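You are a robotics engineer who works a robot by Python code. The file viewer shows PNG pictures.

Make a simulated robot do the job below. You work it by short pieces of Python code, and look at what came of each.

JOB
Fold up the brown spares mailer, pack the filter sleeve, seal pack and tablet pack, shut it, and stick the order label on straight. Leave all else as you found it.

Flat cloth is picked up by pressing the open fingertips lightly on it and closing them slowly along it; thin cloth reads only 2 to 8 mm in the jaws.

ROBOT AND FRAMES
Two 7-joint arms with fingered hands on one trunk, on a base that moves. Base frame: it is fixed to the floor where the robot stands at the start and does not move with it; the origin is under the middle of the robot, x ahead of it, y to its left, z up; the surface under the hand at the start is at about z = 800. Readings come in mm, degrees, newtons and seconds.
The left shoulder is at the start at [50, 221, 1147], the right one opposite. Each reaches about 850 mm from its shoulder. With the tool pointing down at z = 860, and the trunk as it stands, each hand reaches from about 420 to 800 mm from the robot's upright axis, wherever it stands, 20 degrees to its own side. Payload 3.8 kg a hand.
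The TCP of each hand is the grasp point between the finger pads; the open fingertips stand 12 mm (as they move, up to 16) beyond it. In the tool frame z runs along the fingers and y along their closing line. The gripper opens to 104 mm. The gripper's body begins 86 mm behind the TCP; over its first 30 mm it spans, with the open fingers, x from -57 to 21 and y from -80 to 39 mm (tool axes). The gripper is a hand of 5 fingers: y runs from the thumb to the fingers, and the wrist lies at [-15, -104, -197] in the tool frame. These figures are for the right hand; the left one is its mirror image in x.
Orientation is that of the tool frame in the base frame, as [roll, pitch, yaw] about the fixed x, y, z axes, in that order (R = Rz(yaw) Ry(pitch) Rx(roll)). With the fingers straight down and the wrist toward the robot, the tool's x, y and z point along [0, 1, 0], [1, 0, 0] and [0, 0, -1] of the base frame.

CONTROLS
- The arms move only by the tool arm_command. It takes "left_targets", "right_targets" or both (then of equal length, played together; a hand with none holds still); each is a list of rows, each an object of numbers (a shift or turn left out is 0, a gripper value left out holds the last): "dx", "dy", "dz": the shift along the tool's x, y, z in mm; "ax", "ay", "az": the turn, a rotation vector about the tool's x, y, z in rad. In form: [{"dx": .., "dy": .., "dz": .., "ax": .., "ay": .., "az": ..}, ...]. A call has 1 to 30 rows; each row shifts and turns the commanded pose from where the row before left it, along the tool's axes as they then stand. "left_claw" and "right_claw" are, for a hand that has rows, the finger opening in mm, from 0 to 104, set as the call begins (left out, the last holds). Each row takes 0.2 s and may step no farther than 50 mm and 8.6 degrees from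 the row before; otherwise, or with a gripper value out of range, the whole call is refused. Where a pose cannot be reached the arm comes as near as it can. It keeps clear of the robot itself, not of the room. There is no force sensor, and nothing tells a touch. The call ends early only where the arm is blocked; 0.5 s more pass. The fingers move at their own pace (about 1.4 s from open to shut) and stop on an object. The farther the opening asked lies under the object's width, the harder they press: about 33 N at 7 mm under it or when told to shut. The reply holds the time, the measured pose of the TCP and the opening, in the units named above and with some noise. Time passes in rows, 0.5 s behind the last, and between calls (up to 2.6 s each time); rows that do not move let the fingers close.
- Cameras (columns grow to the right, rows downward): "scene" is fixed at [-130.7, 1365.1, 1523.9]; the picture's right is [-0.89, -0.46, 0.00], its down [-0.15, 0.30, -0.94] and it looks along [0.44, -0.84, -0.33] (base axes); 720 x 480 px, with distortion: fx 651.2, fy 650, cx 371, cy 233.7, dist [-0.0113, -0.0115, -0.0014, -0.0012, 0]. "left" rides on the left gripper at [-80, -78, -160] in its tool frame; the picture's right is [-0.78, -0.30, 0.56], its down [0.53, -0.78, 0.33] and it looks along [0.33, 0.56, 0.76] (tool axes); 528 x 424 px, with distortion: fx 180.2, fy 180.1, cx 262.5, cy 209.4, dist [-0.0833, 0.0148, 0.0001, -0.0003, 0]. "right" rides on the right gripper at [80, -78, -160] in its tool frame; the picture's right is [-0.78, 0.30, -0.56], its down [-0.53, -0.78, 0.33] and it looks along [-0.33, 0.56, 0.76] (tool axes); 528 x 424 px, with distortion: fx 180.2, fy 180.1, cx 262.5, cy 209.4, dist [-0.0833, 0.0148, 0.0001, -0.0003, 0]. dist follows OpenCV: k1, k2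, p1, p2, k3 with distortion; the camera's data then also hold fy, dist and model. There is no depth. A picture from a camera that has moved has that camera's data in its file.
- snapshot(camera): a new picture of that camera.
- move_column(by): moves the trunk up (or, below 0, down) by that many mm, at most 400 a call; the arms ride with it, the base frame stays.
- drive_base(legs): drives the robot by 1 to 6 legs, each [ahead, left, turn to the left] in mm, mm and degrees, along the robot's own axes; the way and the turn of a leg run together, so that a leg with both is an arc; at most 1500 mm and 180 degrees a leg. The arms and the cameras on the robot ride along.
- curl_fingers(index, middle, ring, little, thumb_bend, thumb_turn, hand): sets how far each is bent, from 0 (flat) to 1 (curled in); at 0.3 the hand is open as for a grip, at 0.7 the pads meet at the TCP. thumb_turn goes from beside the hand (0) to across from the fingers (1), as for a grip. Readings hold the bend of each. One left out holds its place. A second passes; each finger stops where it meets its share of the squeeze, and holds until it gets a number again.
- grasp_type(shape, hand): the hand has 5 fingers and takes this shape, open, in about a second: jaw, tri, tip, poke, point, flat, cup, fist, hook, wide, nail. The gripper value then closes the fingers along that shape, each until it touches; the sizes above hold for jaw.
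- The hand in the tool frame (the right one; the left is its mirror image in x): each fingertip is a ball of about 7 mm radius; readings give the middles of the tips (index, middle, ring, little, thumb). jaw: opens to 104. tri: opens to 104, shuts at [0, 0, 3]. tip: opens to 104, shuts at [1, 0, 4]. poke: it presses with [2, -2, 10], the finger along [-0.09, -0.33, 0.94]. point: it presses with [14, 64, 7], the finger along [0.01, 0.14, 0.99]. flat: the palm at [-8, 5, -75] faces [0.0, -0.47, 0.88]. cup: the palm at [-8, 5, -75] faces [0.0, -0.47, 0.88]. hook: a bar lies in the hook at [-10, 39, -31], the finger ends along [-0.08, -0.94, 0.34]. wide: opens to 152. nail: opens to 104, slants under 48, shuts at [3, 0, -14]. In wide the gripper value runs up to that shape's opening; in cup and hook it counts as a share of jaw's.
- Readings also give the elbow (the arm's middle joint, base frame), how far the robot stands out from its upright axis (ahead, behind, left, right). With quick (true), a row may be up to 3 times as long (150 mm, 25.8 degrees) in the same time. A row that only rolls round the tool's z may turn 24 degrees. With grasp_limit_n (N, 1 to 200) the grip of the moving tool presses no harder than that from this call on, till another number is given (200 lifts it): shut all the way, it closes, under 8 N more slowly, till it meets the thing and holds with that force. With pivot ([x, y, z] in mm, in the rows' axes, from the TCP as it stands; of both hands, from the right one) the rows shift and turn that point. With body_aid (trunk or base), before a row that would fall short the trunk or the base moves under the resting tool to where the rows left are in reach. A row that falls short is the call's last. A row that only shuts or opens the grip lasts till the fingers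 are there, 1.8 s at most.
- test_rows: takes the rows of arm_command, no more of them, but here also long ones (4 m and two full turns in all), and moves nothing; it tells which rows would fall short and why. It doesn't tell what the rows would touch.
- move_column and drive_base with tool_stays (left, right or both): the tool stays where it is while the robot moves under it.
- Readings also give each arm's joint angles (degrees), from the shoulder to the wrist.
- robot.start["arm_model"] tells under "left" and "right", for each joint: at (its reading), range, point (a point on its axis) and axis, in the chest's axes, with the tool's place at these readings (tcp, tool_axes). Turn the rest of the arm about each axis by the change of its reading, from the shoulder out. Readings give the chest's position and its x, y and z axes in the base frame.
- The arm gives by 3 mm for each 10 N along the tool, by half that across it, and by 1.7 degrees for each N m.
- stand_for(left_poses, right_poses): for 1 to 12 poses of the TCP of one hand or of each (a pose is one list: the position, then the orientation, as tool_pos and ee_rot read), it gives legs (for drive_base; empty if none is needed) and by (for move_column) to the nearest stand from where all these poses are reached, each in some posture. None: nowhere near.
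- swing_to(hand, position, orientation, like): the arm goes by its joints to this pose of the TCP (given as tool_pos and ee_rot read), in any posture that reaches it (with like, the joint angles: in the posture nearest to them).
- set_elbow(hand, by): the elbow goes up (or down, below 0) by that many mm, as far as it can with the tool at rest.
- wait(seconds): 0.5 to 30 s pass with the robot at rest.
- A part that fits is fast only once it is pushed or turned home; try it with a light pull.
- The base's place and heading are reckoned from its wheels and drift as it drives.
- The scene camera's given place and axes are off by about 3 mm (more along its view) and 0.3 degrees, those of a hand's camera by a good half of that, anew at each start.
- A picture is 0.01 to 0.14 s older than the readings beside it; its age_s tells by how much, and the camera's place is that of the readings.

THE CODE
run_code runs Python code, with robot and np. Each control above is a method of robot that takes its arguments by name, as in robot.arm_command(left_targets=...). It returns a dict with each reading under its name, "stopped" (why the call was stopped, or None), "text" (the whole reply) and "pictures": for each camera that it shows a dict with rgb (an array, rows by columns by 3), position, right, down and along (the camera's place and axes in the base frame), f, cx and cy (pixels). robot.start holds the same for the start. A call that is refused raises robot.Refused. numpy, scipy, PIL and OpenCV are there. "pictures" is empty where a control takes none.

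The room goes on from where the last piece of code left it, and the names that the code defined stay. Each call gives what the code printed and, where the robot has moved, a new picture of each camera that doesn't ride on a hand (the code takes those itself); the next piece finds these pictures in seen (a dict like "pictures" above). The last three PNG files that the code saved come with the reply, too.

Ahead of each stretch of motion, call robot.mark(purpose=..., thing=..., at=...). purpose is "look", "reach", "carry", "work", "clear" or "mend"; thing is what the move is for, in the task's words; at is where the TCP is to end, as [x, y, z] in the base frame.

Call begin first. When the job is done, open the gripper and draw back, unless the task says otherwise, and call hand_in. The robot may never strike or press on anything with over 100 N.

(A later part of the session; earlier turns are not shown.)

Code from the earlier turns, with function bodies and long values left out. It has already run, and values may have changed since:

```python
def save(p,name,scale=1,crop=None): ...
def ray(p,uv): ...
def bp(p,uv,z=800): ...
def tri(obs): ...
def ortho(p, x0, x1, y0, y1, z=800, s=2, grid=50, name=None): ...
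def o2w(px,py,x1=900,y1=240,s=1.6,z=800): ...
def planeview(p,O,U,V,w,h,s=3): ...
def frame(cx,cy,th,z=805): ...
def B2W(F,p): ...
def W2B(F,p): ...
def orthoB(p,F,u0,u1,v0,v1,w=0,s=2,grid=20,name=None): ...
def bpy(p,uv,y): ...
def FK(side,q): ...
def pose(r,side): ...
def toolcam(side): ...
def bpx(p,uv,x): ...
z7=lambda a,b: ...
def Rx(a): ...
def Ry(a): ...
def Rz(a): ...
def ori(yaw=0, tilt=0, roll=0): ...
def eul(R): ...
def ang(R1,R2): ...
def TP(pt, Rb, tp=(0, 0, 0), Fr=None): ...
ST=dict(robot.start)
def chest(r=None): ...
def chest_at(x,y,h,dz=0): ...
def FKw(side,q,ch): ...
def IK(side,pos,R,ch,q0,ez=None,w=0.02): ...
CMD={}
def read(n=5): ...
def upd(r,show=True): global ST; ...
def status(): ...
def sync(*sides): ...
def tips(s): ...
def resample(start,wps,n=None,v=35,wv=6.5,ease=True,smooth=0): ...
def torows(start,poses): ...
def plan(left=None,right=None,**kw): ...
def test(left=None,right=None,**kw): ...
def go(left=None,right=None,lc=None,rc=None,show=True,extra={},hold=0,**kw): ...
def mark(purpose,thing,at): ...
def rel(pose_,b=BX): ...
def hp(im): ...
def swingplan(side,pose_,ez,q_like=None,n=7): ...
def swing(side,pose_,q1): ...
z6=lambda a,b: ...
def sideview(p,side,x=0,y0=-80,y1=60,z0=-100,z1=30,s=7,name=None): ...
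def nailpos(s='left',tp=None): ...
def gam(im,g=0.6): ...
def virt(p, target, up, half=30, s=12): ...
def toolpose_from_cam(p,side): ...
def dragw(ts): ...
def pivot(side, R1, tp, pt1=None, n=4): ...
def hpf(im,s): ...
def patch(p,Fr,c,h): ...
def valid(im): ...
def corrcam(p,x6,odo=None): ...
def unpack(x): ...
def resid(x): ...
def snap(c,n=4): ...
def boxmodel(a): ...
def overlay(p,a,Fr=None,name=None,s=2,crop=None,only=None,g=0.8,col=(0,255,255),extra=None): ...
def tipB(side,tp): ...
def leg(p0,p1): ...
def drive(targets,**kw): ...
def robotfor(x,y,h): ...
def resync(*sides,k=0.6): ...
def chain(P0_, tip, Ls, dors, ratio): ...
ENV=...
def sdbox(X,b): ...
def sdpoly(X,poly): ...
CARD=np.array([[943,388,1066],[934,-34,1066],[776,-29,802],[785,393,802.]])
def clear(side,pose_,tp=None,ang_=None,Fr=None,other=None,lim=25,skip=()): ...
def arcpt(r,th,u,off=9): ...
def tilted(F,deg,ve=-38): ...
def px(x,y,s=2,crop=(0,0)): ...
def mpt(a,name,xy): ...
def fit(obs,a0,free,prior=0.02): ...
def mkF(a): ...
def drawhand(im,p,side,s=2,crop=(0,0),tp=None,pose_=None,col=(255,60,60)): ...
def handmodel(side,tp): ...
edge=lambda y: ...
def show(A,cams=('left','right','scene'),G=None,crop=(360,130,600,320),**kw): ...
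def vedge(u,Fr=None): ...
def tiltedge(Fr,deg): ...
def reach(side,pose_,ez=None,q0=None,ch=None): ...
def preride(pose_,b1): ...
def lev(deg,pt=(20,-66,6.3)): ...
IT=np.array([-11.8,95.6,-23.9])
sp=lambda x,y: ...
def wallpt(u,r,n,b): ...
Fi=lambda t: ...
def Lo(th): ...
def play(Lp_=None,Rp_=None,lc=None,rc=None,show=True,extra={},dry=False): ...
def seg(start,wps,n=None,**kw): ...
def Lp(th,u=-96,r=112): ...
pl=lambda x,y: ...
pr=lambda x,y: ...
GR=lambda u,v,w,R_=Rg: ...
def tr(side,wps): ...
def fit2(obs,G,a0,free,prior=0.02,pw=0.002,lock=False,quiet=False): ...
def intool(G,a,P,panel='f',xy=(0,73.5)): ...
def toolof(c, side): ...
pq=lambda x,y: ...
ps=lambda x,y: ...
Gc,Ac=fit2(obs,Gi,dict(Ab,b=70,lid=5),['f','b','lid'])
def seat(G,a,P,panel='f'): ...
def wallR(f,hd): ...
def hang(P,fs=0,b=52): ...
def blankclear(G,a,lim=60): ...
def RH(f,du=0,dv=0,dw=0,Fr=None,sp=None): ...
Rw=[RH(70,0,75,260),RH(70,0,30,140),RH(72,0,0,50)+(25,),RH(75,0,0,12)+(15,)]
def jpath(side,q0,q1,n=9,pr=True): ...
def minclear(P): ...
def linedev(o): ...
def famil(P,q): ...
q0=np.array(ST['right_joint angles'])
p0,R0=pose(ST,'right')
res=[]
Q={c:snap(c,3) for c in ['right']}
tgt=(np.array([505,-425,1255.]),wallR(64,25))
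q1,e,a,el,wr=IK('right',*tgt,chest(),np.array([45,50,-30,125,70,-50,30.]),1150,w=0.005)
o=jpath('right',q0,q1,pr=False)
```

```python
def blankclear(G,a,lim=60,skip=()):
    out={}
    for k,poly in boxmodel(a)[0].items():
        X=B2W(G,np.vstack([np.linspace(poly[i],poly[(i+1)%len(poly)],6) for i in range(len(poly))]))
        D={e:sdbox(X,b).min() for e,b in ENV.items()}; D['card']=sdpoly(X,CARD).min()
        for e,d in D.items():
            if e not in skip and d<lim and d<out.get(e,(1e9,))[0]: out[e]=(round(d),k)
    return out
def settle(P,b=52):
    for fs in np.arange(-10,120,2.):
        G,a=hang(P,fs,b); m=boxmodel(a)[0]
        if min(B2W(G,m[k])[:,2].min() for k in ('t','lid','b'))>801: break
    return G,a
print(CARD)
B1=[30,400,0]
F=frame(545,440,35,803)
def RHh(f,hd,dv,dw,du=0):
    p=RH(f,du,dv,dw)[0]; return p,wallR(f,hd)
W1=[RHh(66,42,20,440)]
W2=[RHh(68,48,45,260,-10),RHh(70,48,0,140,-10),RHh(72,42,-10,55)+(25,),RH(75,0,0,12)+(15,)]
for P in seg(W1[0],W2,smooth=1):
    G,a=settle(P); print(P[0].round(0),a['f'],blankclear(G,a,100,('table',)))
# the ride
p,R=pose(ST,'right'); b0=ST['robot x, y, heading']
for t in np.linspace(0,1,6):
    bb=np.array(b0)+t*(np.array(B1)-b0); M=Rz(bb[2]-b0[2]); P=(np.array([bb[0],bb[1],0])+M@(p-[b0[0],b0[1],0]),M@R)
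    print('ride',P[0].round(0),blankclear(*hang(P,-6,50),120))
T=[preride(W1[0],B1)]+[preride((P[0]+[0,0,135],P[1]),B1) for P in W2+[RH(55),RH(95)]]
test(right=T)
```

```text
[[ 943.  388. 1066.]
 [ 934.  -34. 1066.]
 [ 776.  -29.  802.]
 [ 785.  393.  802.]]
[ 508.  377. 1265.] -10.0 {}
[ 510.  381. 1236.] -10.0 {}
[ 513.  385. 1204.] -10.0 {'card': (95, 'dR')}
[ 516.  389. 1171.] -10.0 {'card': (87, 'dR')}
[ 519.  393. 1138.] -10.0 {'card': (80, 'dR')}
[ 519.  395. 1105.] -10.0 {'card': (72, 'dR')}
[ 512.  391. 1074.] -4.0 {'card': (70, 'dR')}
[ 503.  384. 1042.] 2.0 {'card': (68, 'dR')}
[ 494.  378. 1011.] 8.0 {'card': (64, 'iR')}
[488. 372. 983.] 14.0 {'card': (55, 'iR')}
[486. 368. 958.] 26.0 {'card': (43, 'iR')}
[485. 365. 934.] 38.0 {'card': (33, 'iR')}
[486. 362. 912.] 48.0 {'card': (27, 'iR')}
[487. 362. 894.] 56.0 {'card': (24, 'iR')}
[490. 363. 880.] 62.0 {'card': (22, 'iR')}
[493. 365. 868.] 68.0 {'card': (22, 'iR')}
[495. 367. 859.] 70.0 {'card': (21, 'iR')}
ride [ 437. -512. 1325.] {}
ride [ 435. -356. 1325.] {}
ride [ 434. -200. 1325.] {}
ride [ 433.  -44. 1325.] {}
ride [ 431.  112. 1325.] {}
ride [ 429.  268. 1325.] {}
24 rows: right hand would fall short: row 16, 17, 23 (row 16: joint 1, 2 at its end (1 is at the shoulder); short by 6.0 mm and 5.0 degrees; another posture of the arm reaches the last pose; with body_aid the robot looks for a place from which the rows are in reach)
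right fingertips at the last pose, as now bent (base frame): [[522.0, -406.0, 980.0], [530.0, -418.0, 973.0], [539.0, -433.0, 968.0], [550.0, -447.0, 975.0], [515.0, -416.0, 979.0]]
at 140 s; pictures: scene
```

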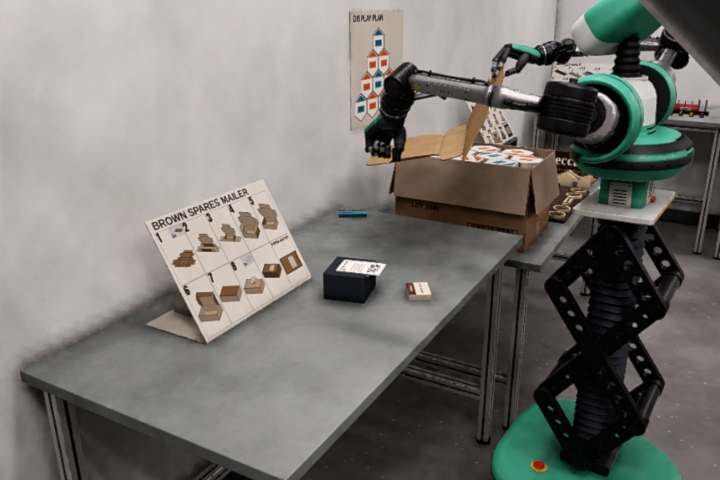

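```python
b0=ST['robot x, y, heading']
def rob(a,l,z,f,hd): return np.array([b0[0],b0[1],0])+Rz(b0[2])@np.array([a,l,z]),wallR(f,hd+b0[2])
def tshort(side,wps,**kw):
    pl=seg(CMD[side],wps,**kw); k=int(np.ceil(len(pl)/30)); t=robot.test_rows(**{side+'_targets':torows(CMD[side],pl[::-1][::k][::-1])})['text'].split('\n')[0]
    return '%d: '%len(pl)+t[:150]
for a,l,hd in ((400,-140,28),(420,-220,28),(420,-300,20),(460,-300,20),(460,-380,10),(400,-380,0)):
    W_=[rob(a,l,1290,70,hd),rob(a,l,1100,72,hd),rob(450,-120,950,72,28),rob(450,-40,845,75,28),rob(450,-40,750,90,28)]
    print(a,l,hd,tshort('right',W_))
```

```text
400 -140 28 20: right hand would fall short: row 14, 15, 16, 17, 18, 19, 20 (row 14: joint 1, 2 at its end (1 is at the shoulder); short by 27.0 mm and 1.0 degrees; a
420 -220 28 21: every row is in reach
420 -300 20 25: every row is in reach
460 -300 20 25: every row is in reach
460 -380 10 29: every row is in reach
400 -380 0 29: every row is in reach
at 140 s; pictures: scene
```

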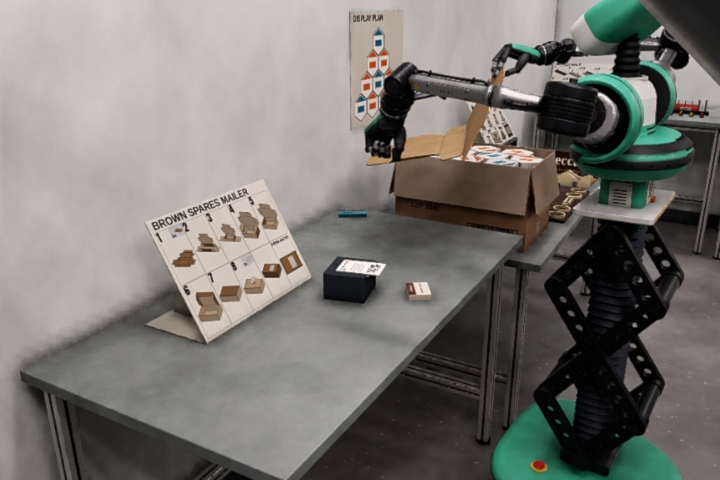

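```python
B1=[30,540,0]
F=frame(520,435,28,803)
W2=[(np.array([450,325,1290.]),wallR(70,30)),(np.array([450,325,1120.]),wallR(72,36)),RHh(72,40,0,140,0),RHh(74,34,-5,55)+(25,),RH(76,0,0,12)+(15,)]
p,R=pose(ST,'right'); M=Rz(B1[2]-b0[2]); P1=(np.array([B1[0],B1[1],0])+M@(p-[b0[0],b0[1],0]),M@R)
for P in seg(P1,W2,smooth=1)[::2]:
    G,a=settle(P); print(P[0].round(0),a['f'],blankclear(G,a,100,('table',)))
T=[preride(P[:2],B1)+P[2:] for P in W2+[RH(55),RH(95),RH(90,0,0,-90)]]
print(tshort('right',T))
```

```text
[ 434.  389. 1317.] -10.0 {}
[ 447.  337. 1288.] -10.0 {}
[ 450.  325. 1227.] -10.0 {}
[ 450.  325. 1158.] -10.0 {'card': (78, 't')}
[ 452.  335. 1090.] -2.0 {'card': (65, 'dR')}
[ 457.  355. 1024.] 8.0 {'card': (37, 'dR')}
[459. 366. 966.] 24.0 {'card': (47, 'dR')}
[457. 366. 917.] 48.0 {'card': (58, 'dR')}
[459. 367. 881.] 62.0 {'card': (67, 'dR')}
[462. 369. 859.] 72.0 {'card': (69, 'iR')}
31: every row is in reach
at 140 s; pictures: scene
```

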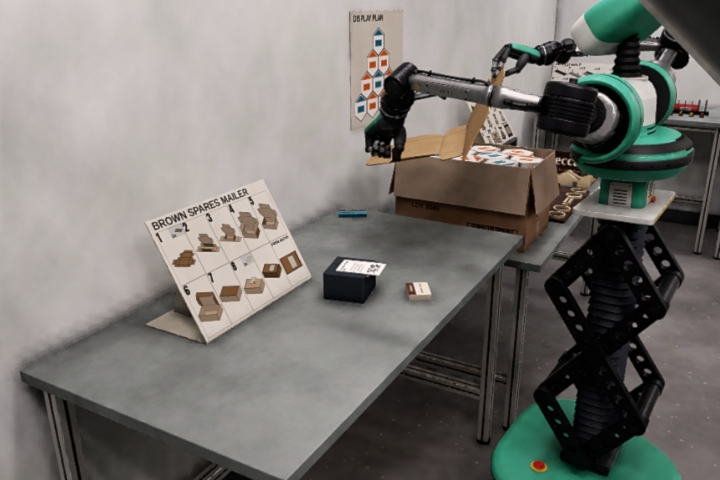

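```python
mark('carry','brown spares mailer',RH(76)[0])
drive([B1]); sync()
W2=[(np.array([450,325,1290.]),wallR(70,32)),(np.array([448,328,1120.]),wallR(72,44)),RHh(72,47,-8,140,-10),RHh(74,36,-5,55)+(25,),RH(76,0,0,14)+(15,)]
pL,RL=CMD['left']
Lw=[(np.array([520,830,1080.]),Rz(-10)@RL)]
print([blankclear(*settle(P),45,('table',)) for P in seg(CMD['right'],W2,smooth=1)])
t=tshort('right',W2+[RH(55),RH(95),RH(90,0,0,-90)]); print(t); print(tshort('left',Lw))
if 'every row' in t:
    go(Lw,W2,smooth=1); print(ST['right_fingertips'])
    Q={c:snap(c,3) for c in ['left','right','scene']}
    Gh,Ah=settle(pose(ST,'right')); print(Ah['f'])
    overlay(Q['right'],Ah,Gh,'a.png'); overlay(Q['left'],Ah,Gh,'b.png'); overlay(Q['scene'],Ah,Gh,'c.png',3,(120,160,520,480));
```

```text
legs [[-63.2, 881.8, 5.4]]
now [35.2, 512.7, -0.3]
[{}, {}, {}, {}, {}, {}, {}, {}, {}, {}, {}, {}, {}, {}, {}, {}, {}, {}, {}]
31: every row is in reach
7: every row is in reach
left box [-347.6  185.5  276.1] err [ 1.2  0.1 -0.9] aerr [0.  0.2 0.1] w 85.5 elbow [164.7, 997.6, 1208.0] q [ 48.  67. -35.  98.  90. -76. -26.]
right box [ 31.9 -80.8  58.4] err [0.4 1.3 0.3] aerr [0.7 0.1 0.3] w 0.4 elbow [88.4, 67.7, 1091.6] q [  5.  54. -36. 100. -58.  19. 120.]
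[[6.0, -3.3, 2.2], [-10.6, 0.6, 3.8], [-28.4, 1.7, 0.9], [-42.0, 2.0, -12.0], [-0.7, -14.5, 0.9]]
70.0
at 150 s; pictures: scene, a.png, b.png, c.png
```

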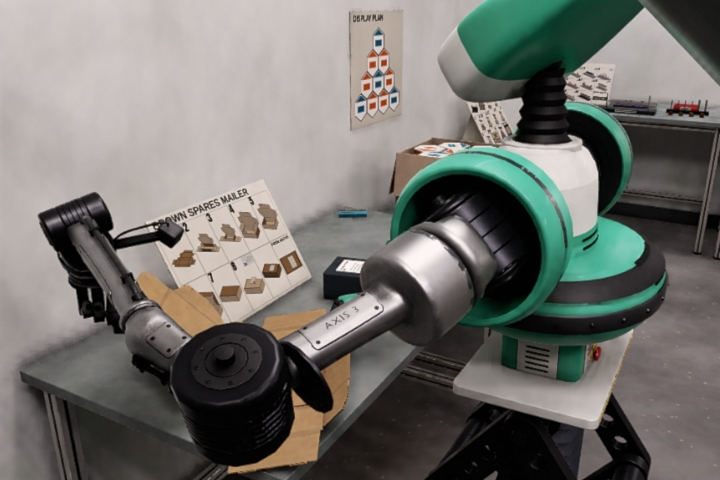

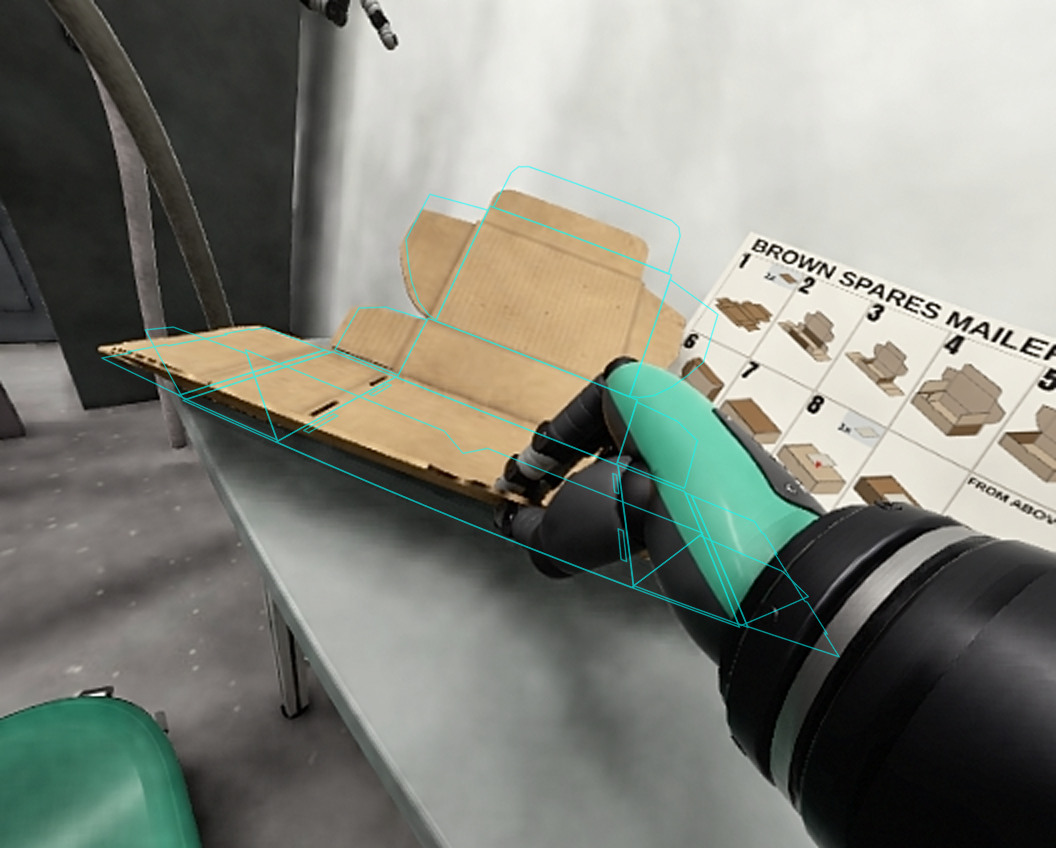

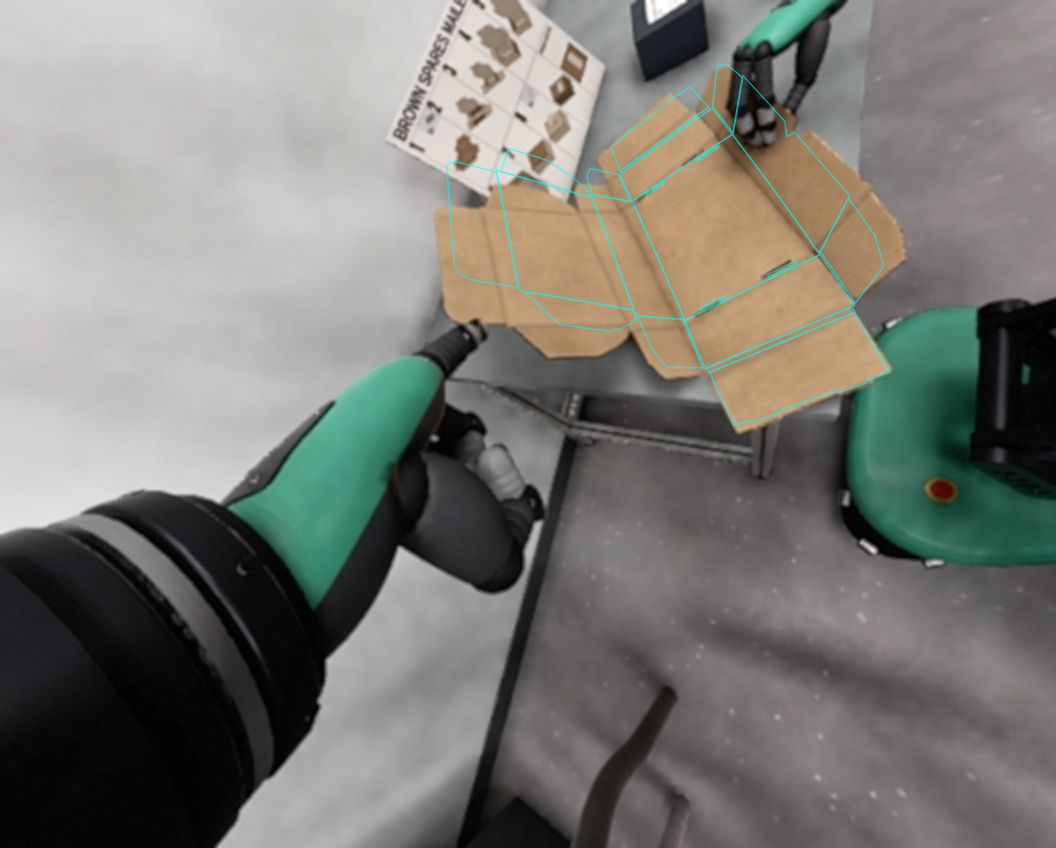

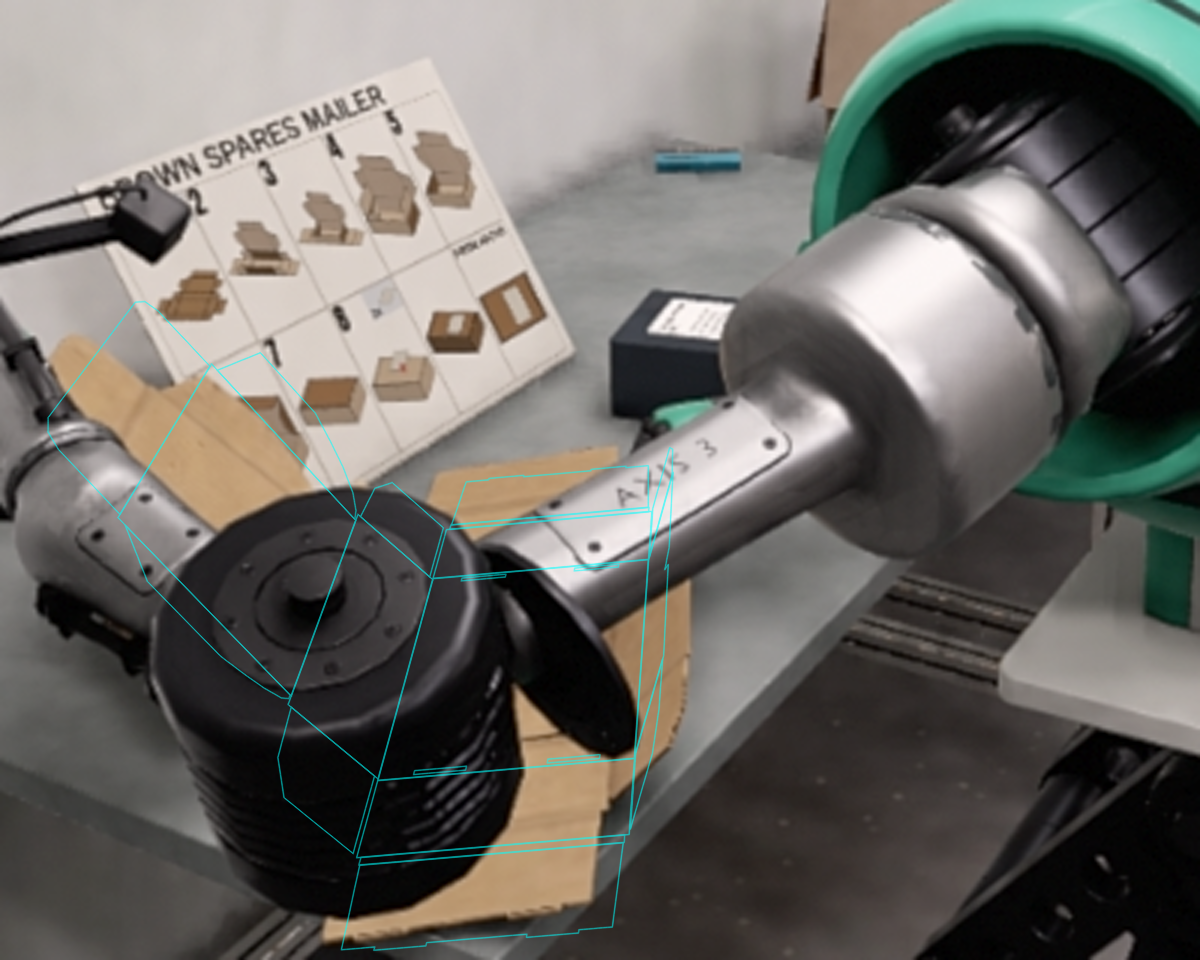

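```python
Q={c:snap(c,6) for c in ['left','right','scene']}
save(gam(Q['right']['rgb'],0.7),'a.png',4,(30,80,370,310)); save(gam(Q['left']['rgb'],0.8),'b.png',5,(205,0,465,225))
```

```text
at 150 s; pictures: a.png, b.png
```

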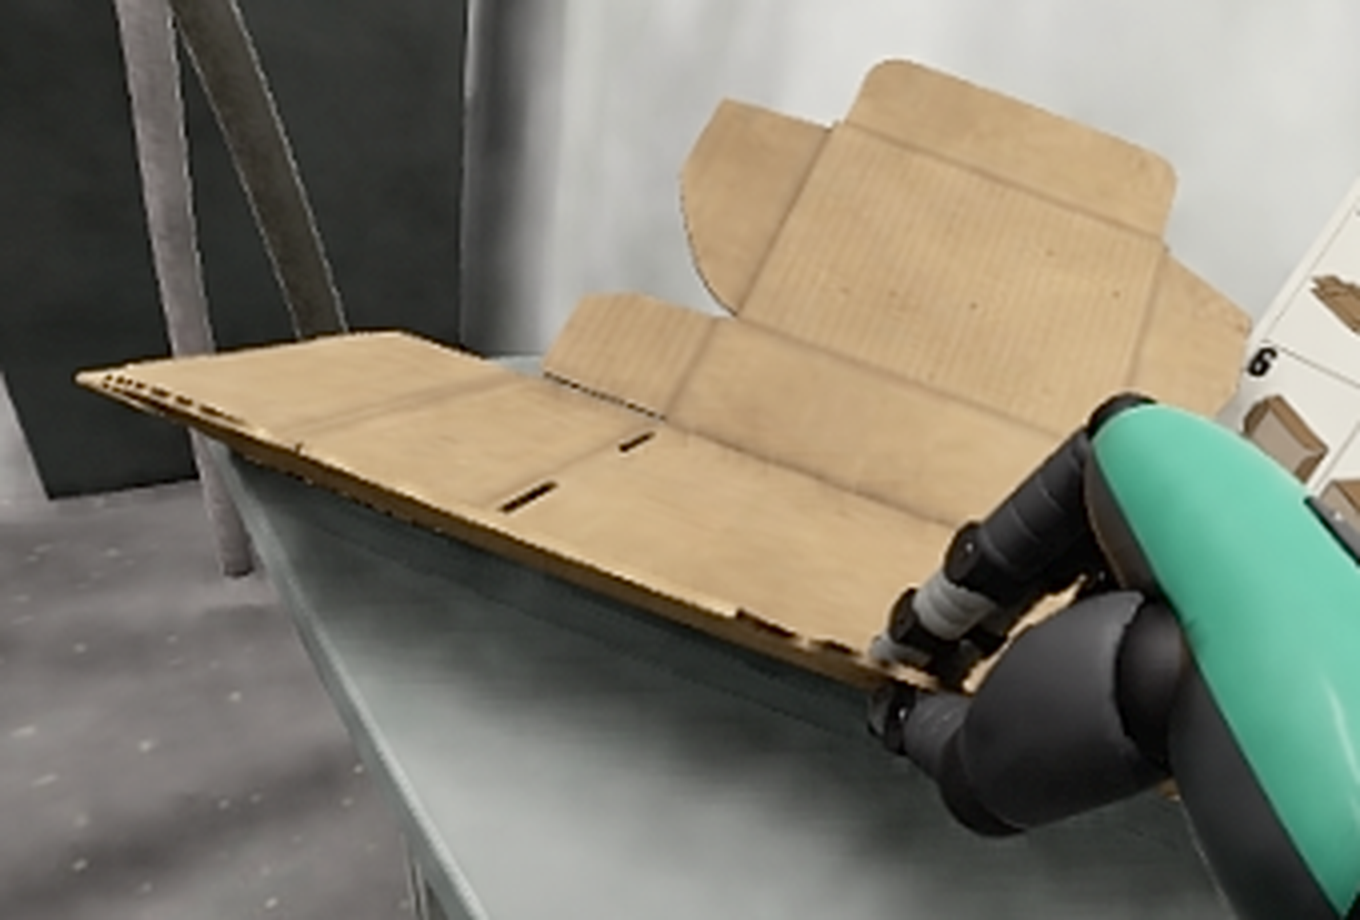

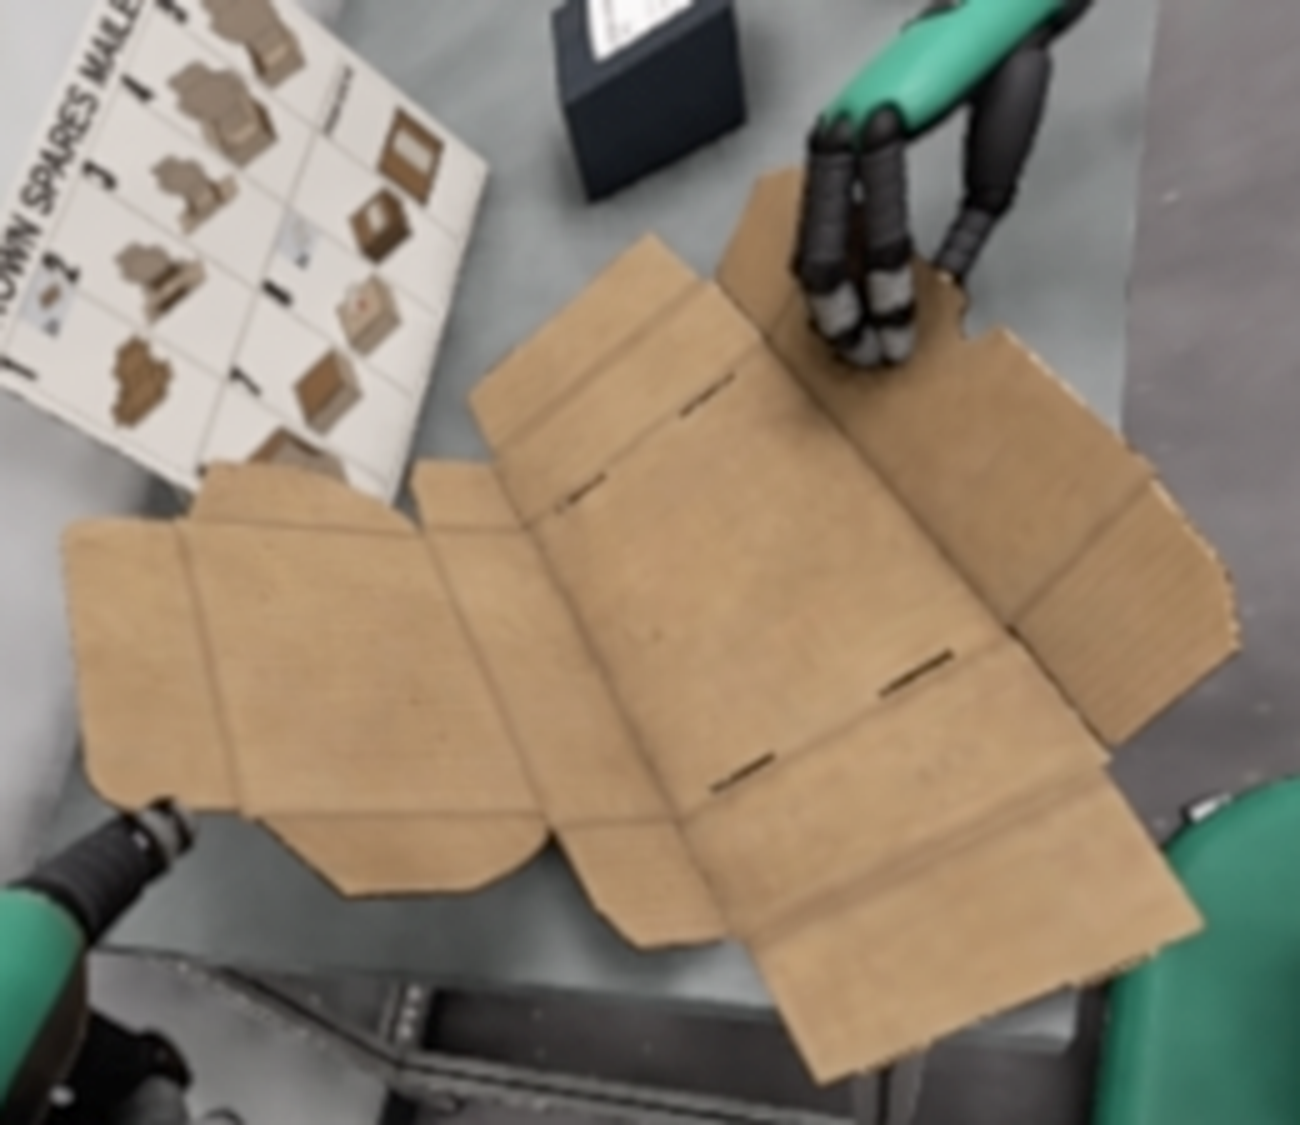

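```python
R_,L_=Q['right'],Q['left']
pr=lambda x,y:px(x,y,4,(30,80)); pl=lambda x,y:px(x,y,5,(205,0))
obs=[(L_,pl(*u),*k) for u,k in [((1206,930),('iL',(-73,71))),((818,1086),('iL',(73,71))),((650,232),('iR',(-73,71))),((468,396),('iR',(73,71))),((1012,628),('base',(-121.5,-78.5))),((678,822),('base',(-121.5,78.5))),((762,338),('base',(121.5,-78.5))),((528,526),('base',(121.5,78.5))),((1153,474),('f',(-120,73.5))),((1002,326),('f',(-11,73.5))),((1240,650),('fL',(56,74))),((243,815),('lid',(-111,152))),((182,520),('lid',(111,152))),((347,895),('dL',(126,63))),((640,948),('bL',(56,74)))]]
obs+=[(R_,pr(*u),*k) for u,k in [((668,418),('base',(-121.5,78.5))),((836,122),('lid',(-111,152))),((1166,243),('lid',(111,152))),((727,98),('dL',(126,63))),((402,331),('iL',(73,71))),((298,445),('f',(-120,73.5))),((737,610),('f',(-11,73.5))),((528,497),('base',(-116.5,-41))),((637,442),('base',(-116.5,41)))]]
G,A=fit2(obs,F,dict(Ac,f=45,b=45,lid=0),['f','b','lid','t','fL','sL','sR','dL']); intool(G,A,pose(ST,'right'))
print('heading',np.degrees(np.arctan2(G['R'][1,1],G['R'][0,1])), B2W(G,boxmodel(A)[0]['base']).round(1))
f_=boxmodel(A)[1]['f']; M=G['R']@np.array(f_[1:]).T; p,R=pose(ST,'right'); print('tips in wall',((p+np.array(ST['right_fingertips'])@R.T-B2W(G,f_[0]))@M).round(1))
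overlay(R_,A,G,'a.png',4,(30,80,370,310)); overlay(L_,A,G,'b.png',5,(205,0,465,225));
```

```text
O [531.6 447.1 815.1] rot [-4.3  7.   3.3] {'f': 39.2, 'b': 49.3, 'lid': 2.7, 't': 0.0, 'fL': -0.2, 'sL': -0.2, 'sR': -0.2, 'dL': 18.2} res [-0.7 -0.6  0.1 -0.8  0.4  0.1 -0.3 -0.1 -1.1  1.5  0.1 -0.2  0.7  1.2  0.1  0.3  1.2  0.1 -0.4 -0.5  0.  -0.4  0.7  0.5 -0.7 -0.1 -1.2  0.2 -0.9 -0.  -1.3
  1.   0.2 -0.1  0.5 -0.  -0.1 -0.7 -1.5  0.1 -0.3 -0.1 -0.1 -0.3  1.   0.3  0.   0.3]
TCP in panel f [31.7 40.   8.2] panel axes in tool [[-0.92, 0.03, -0.4], [0.37, -0.27, -0.89], [0.13, 0.96, -0.24]]
heading 31.324081732612633 [[402.  510.5 825.6]
 [528.5 303.  826.9]
 [661.2 383.8 804.6]
 [534.7 591.3 803.2]]
tips in wall [[25.2 41.2  5.2]
 [39.9 32.5  6.5]
 [57.4 28.1  5.9]
 [75.  34.4  7.5]
 [31.6 42.8 -6.1]]
at 150 s; pictures: a.png, b.png
```

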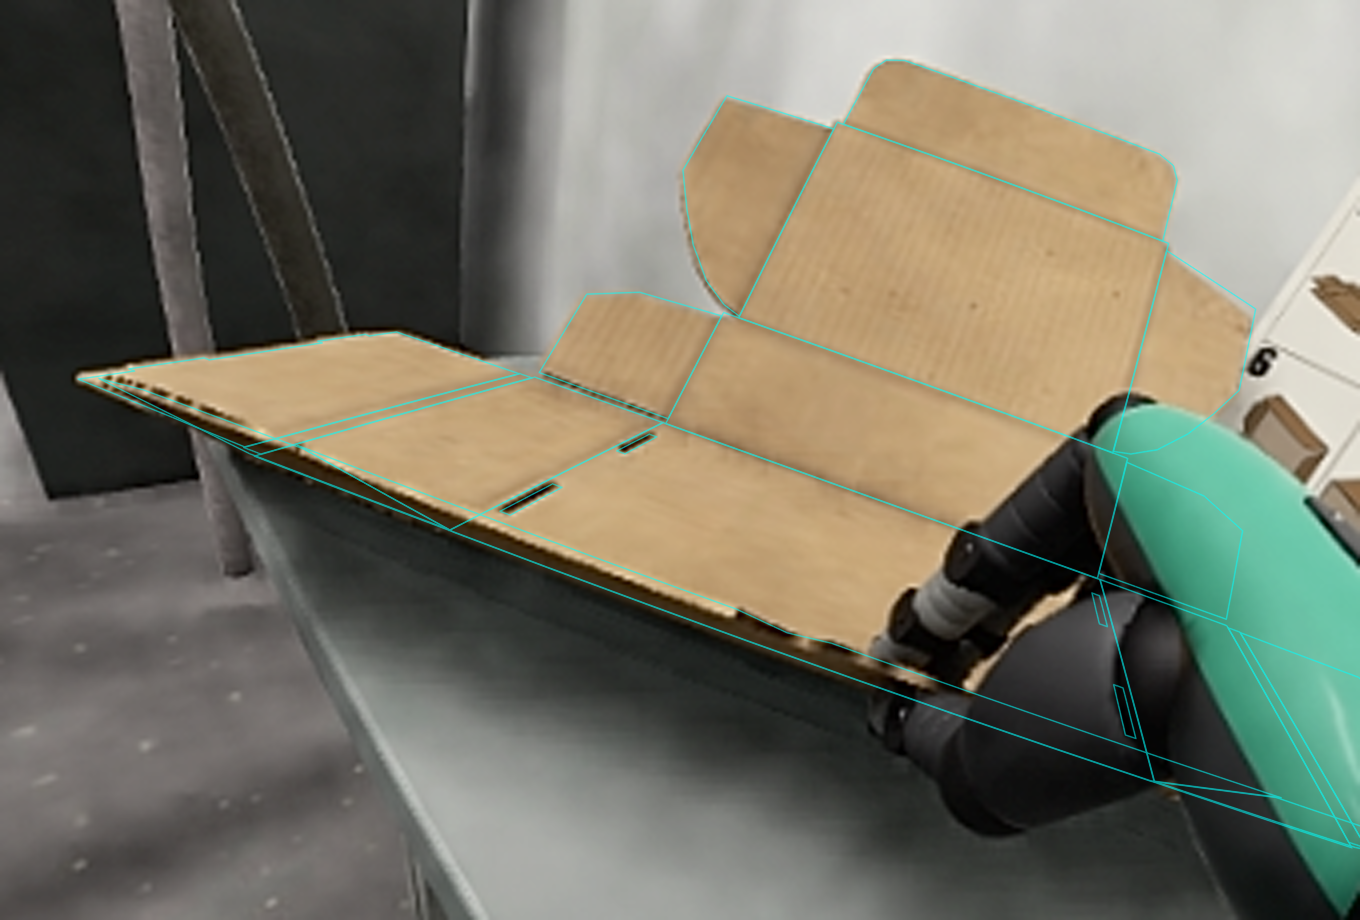

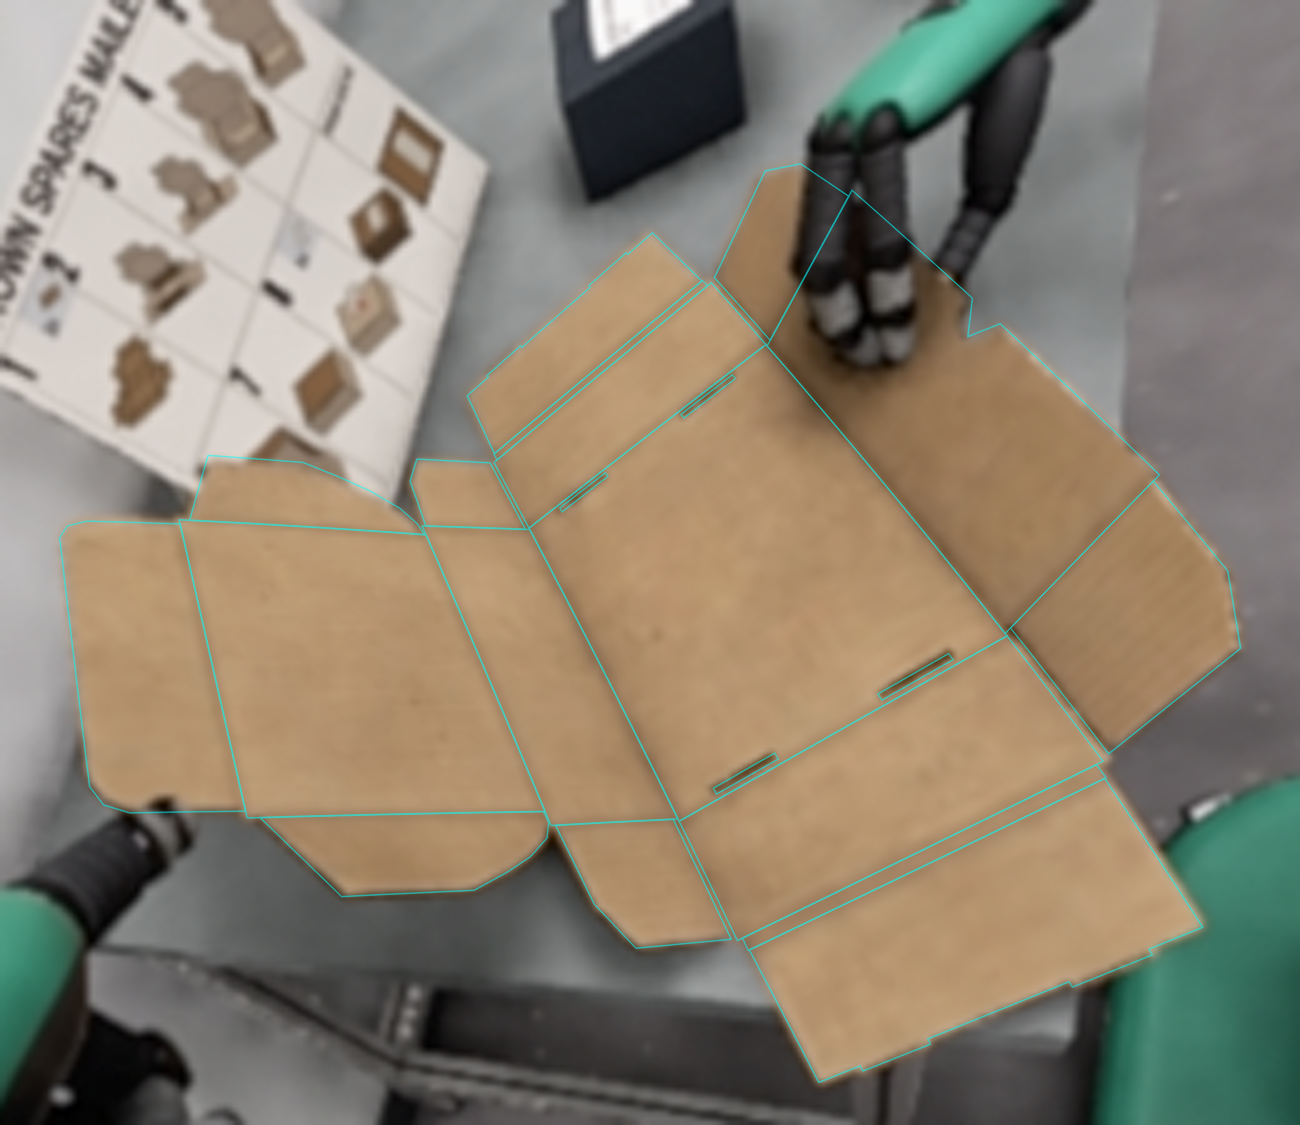

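```python
F=frame(533,448,31.3,803)
pR,RR=pose(ST,'right'); print(W2B(F,pR))
Rdown=(B2W(F,[31.7,-101,34.5]),RR)
def bpt(b,u,r=58,o=8.5):
    t=np.radians(b); return np.array([u,78.5+r*np.cos(t)+o*np.sin(t),r*np.sin(t)-o*np.cos(t)])
path=[(49,-103,-132,2,22),(56,-100,-132,0,8.5),(72,-75,-130,-4,8.5),(88,-35,-125,-10,8.5),(105,-5,-120,-16,8.5),(122,5,-118,-20,8.5),(138,5,-118,-24,8.5),(152,5,-118,-26,8.5),(164,5,-118,-28,8.5),(174,5,-118,-28,8.5)]
ch=chest(); ch2=(ch[0]+[55,0,0],ch[1])
LP=[]
for b,u,yaw,tilt,o in path:
    P=TP(bpt(b,u,58,o),ori(yaw,tilt),IT); LP.append(P)
    lid=0 if b<130 else max(-60,-(b-130)*1.25)
    a=dict(A,f=45,b=b,lid=lid)
    print(b,reach('left',P,1150,ch=ch2),'|',clear('left',P,None,a,other=(Rdown,None),lim=14))
Lpre=TP(bpt(49,-103,58,22)+[-75,70,60],ori(-132,2),IT)
print(clear('left',Lpre,None,dict(A,f=45),lim=30),reach('left',Lpre,1150,ch=ch2))
for b,lid in ((130,0),(140,0),(140,-15),(152,-30),(174,-50),(174,-60)): print(b,lid,clear('right',Rdown,None,dict(A,f=45,b=b,lid=lid),lim=12,skip=('f','base')))
```

```text
[  31.5 -100.4   58.4]
49 q [  64   17  -87   20  126  -74 -112] e 0/0 el [ 364.  792. 1147.] | b:index 14 | lid:index 14
56 q [ 62  28 -80  43 115 -69 -99] e 0/0 el [ 348.  843. 1149.] | b:index 0 | bL:index 4 | lid:index 2 | dL:index 2,palm 14
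72 q [ 61  29 -77  54 105 -67 -87] e 0/0 el [ 344.  851. 1150.] | b:index 0 | lid:index 4 | dL:index 12
88 q [ 62  27 -76  61  92 -65 -69] e 0/0 el [ 349.  842. 1150.] | b:index -0 | lid:index 6
105 q [ 63  24 -76  66  82 -67 -52] e 0/0 el [ 355.  826. 1150.] | b:index -0 | lid:index 7
122 q [ 63  22 -78  69  77 -69 -44] e 0/0 el [ 359.  816. 1150.] | b:index -1 | lid:index 9
138 q [ 64  20 -79  70  73 -71 -39] e 0/0 el [ 362.  807. 1150.] | b:index -1 | lid:index 9
152 q [ 64  19 -82  70  72 -71 -37] e 0/0 el [ 363.  801. 1150.] | b:index -1 | lid:index 9
164 q [ 64  18 -84  70  71 -71 -35] e 0/0 el [ 365.  793. 1150.] | b:index -1 | lid:index 9
174 q [ 65  17 -86  69  72 -69 -35] e 0/0 el [ 366.  791. 1150.] | table:index 9 | base:index 5 | b:index -1 | lid:index 9
 q [  65   19  -35   11   76  -90 -119] e 5/2 el [ 372.  813. 1176.]
130 0 
140 0 
140 -15 
152 -30 
174 -50 
174 -60
at 150 s; pictures: none, as the robot has not moved
```

```python
mark('work','back wall of the brown spares mailer',LP[-1][0])
r=robot.move_column(by=-130,tool_stays='right'); upd(r,False); sync('left'); status(); print(ST['chest position'])
sync()
Lpre=TP(bpt(49,-103,58,22)+[-130,40,35],ori(-122,2),IT)
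print(clear('left',Lpre,None,dict(A,f=45),lim=40))
for P in seg(CMD['left'],[Lpre,LP[0]],smooth=1): print(W2B(F,P[0]+P[1]@IT).round(0),clear('left',P,None,dict(A,f=45),lim=14))
print(tshort('left',[Lpre]+LP)); print(tshort('right',[Rdown]))
```

```text
left box [-332.3  187.9  148.4] err [0. 0. 0.] aerr [0. 0. 0.] w 85.5 elbow [173.0, 999.1, 1050.5] q [ 39.  67. -17. 106.  88. -80. -24.]
right box [ 30.  -99.5  60. ] err [-1.   2.3  1.9] aerr [ 0.7 -0.3 -0. ] w 0.4 elbow [121.1, 6.9, 1086.9] q [ 26.  82. -47. 126. -68.   6. 154.]
[46.0, 513.0, 1147.6]

[-232.  193.  155.] 
[-230.  188.  142.] 
[-228.  184.  127.] 
[-227.  181.  112.] 
[-228.  178.   97.] 
[-230.  175.   82.] 
[-227.  171.   69.] 
[-207.  165.   58.] 
[-178.  156.   50.] 
[-148.  147.   42.] 
[-122.  139.   34.] 
[-103.  133.   29.] 
19: every row is in reach
1: every row is in reach
at 153 s; pictures: scene
```

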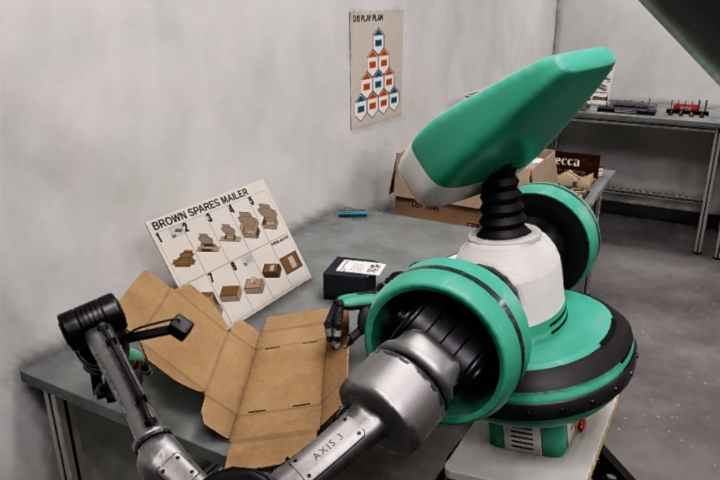

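```python
Lp=seg(CMD['left'],[Lpre,LP[0]+(25,)],smooth=1); Rp=seg(CMD['right'],[Rdown],n=3)
play(Lp,Rp); print(ST['right_fingertips'])
Q={c:snap(c,3) for c in ['left','right','scene']}
A1=dict(A,f=45)
overlay(Q['right'],A1,F,'a.png'); overlay(Q['left'],A1,F,'b.png'); overlay(Q['scene'],A1,F,'c.png',4,(60,240,400,480));
```

```text
left box [-163.9  202.3    1. ] err [ 1.6 -3.  -1.1] aerr [-0.1 -0.  -0.1] w 85.5 elbow [330.0, 830.9, 1007.1] q [ 65.  23. -38.  48.  83. -93. -90.]
right box [  32.3 -102.2   33.9] err [ 0.6 -1.2 -0.6] aerr [ 0.4  0.1 -0.1] w 0.4 elbow [118.6, 10.6, 1062.5] q [ 15.  77. -39. 123. -59.   8. 140.]
[[6.2, -2.2, 1.9], [-10.6, 0.6, 3.8], [-27.8, 1.6, 0.7], [-42.0, 2.0, -12.0], [1.2, -12.5, 1.0]]
at 156 s; pictures: scene, a.png, b.png, c.png
```

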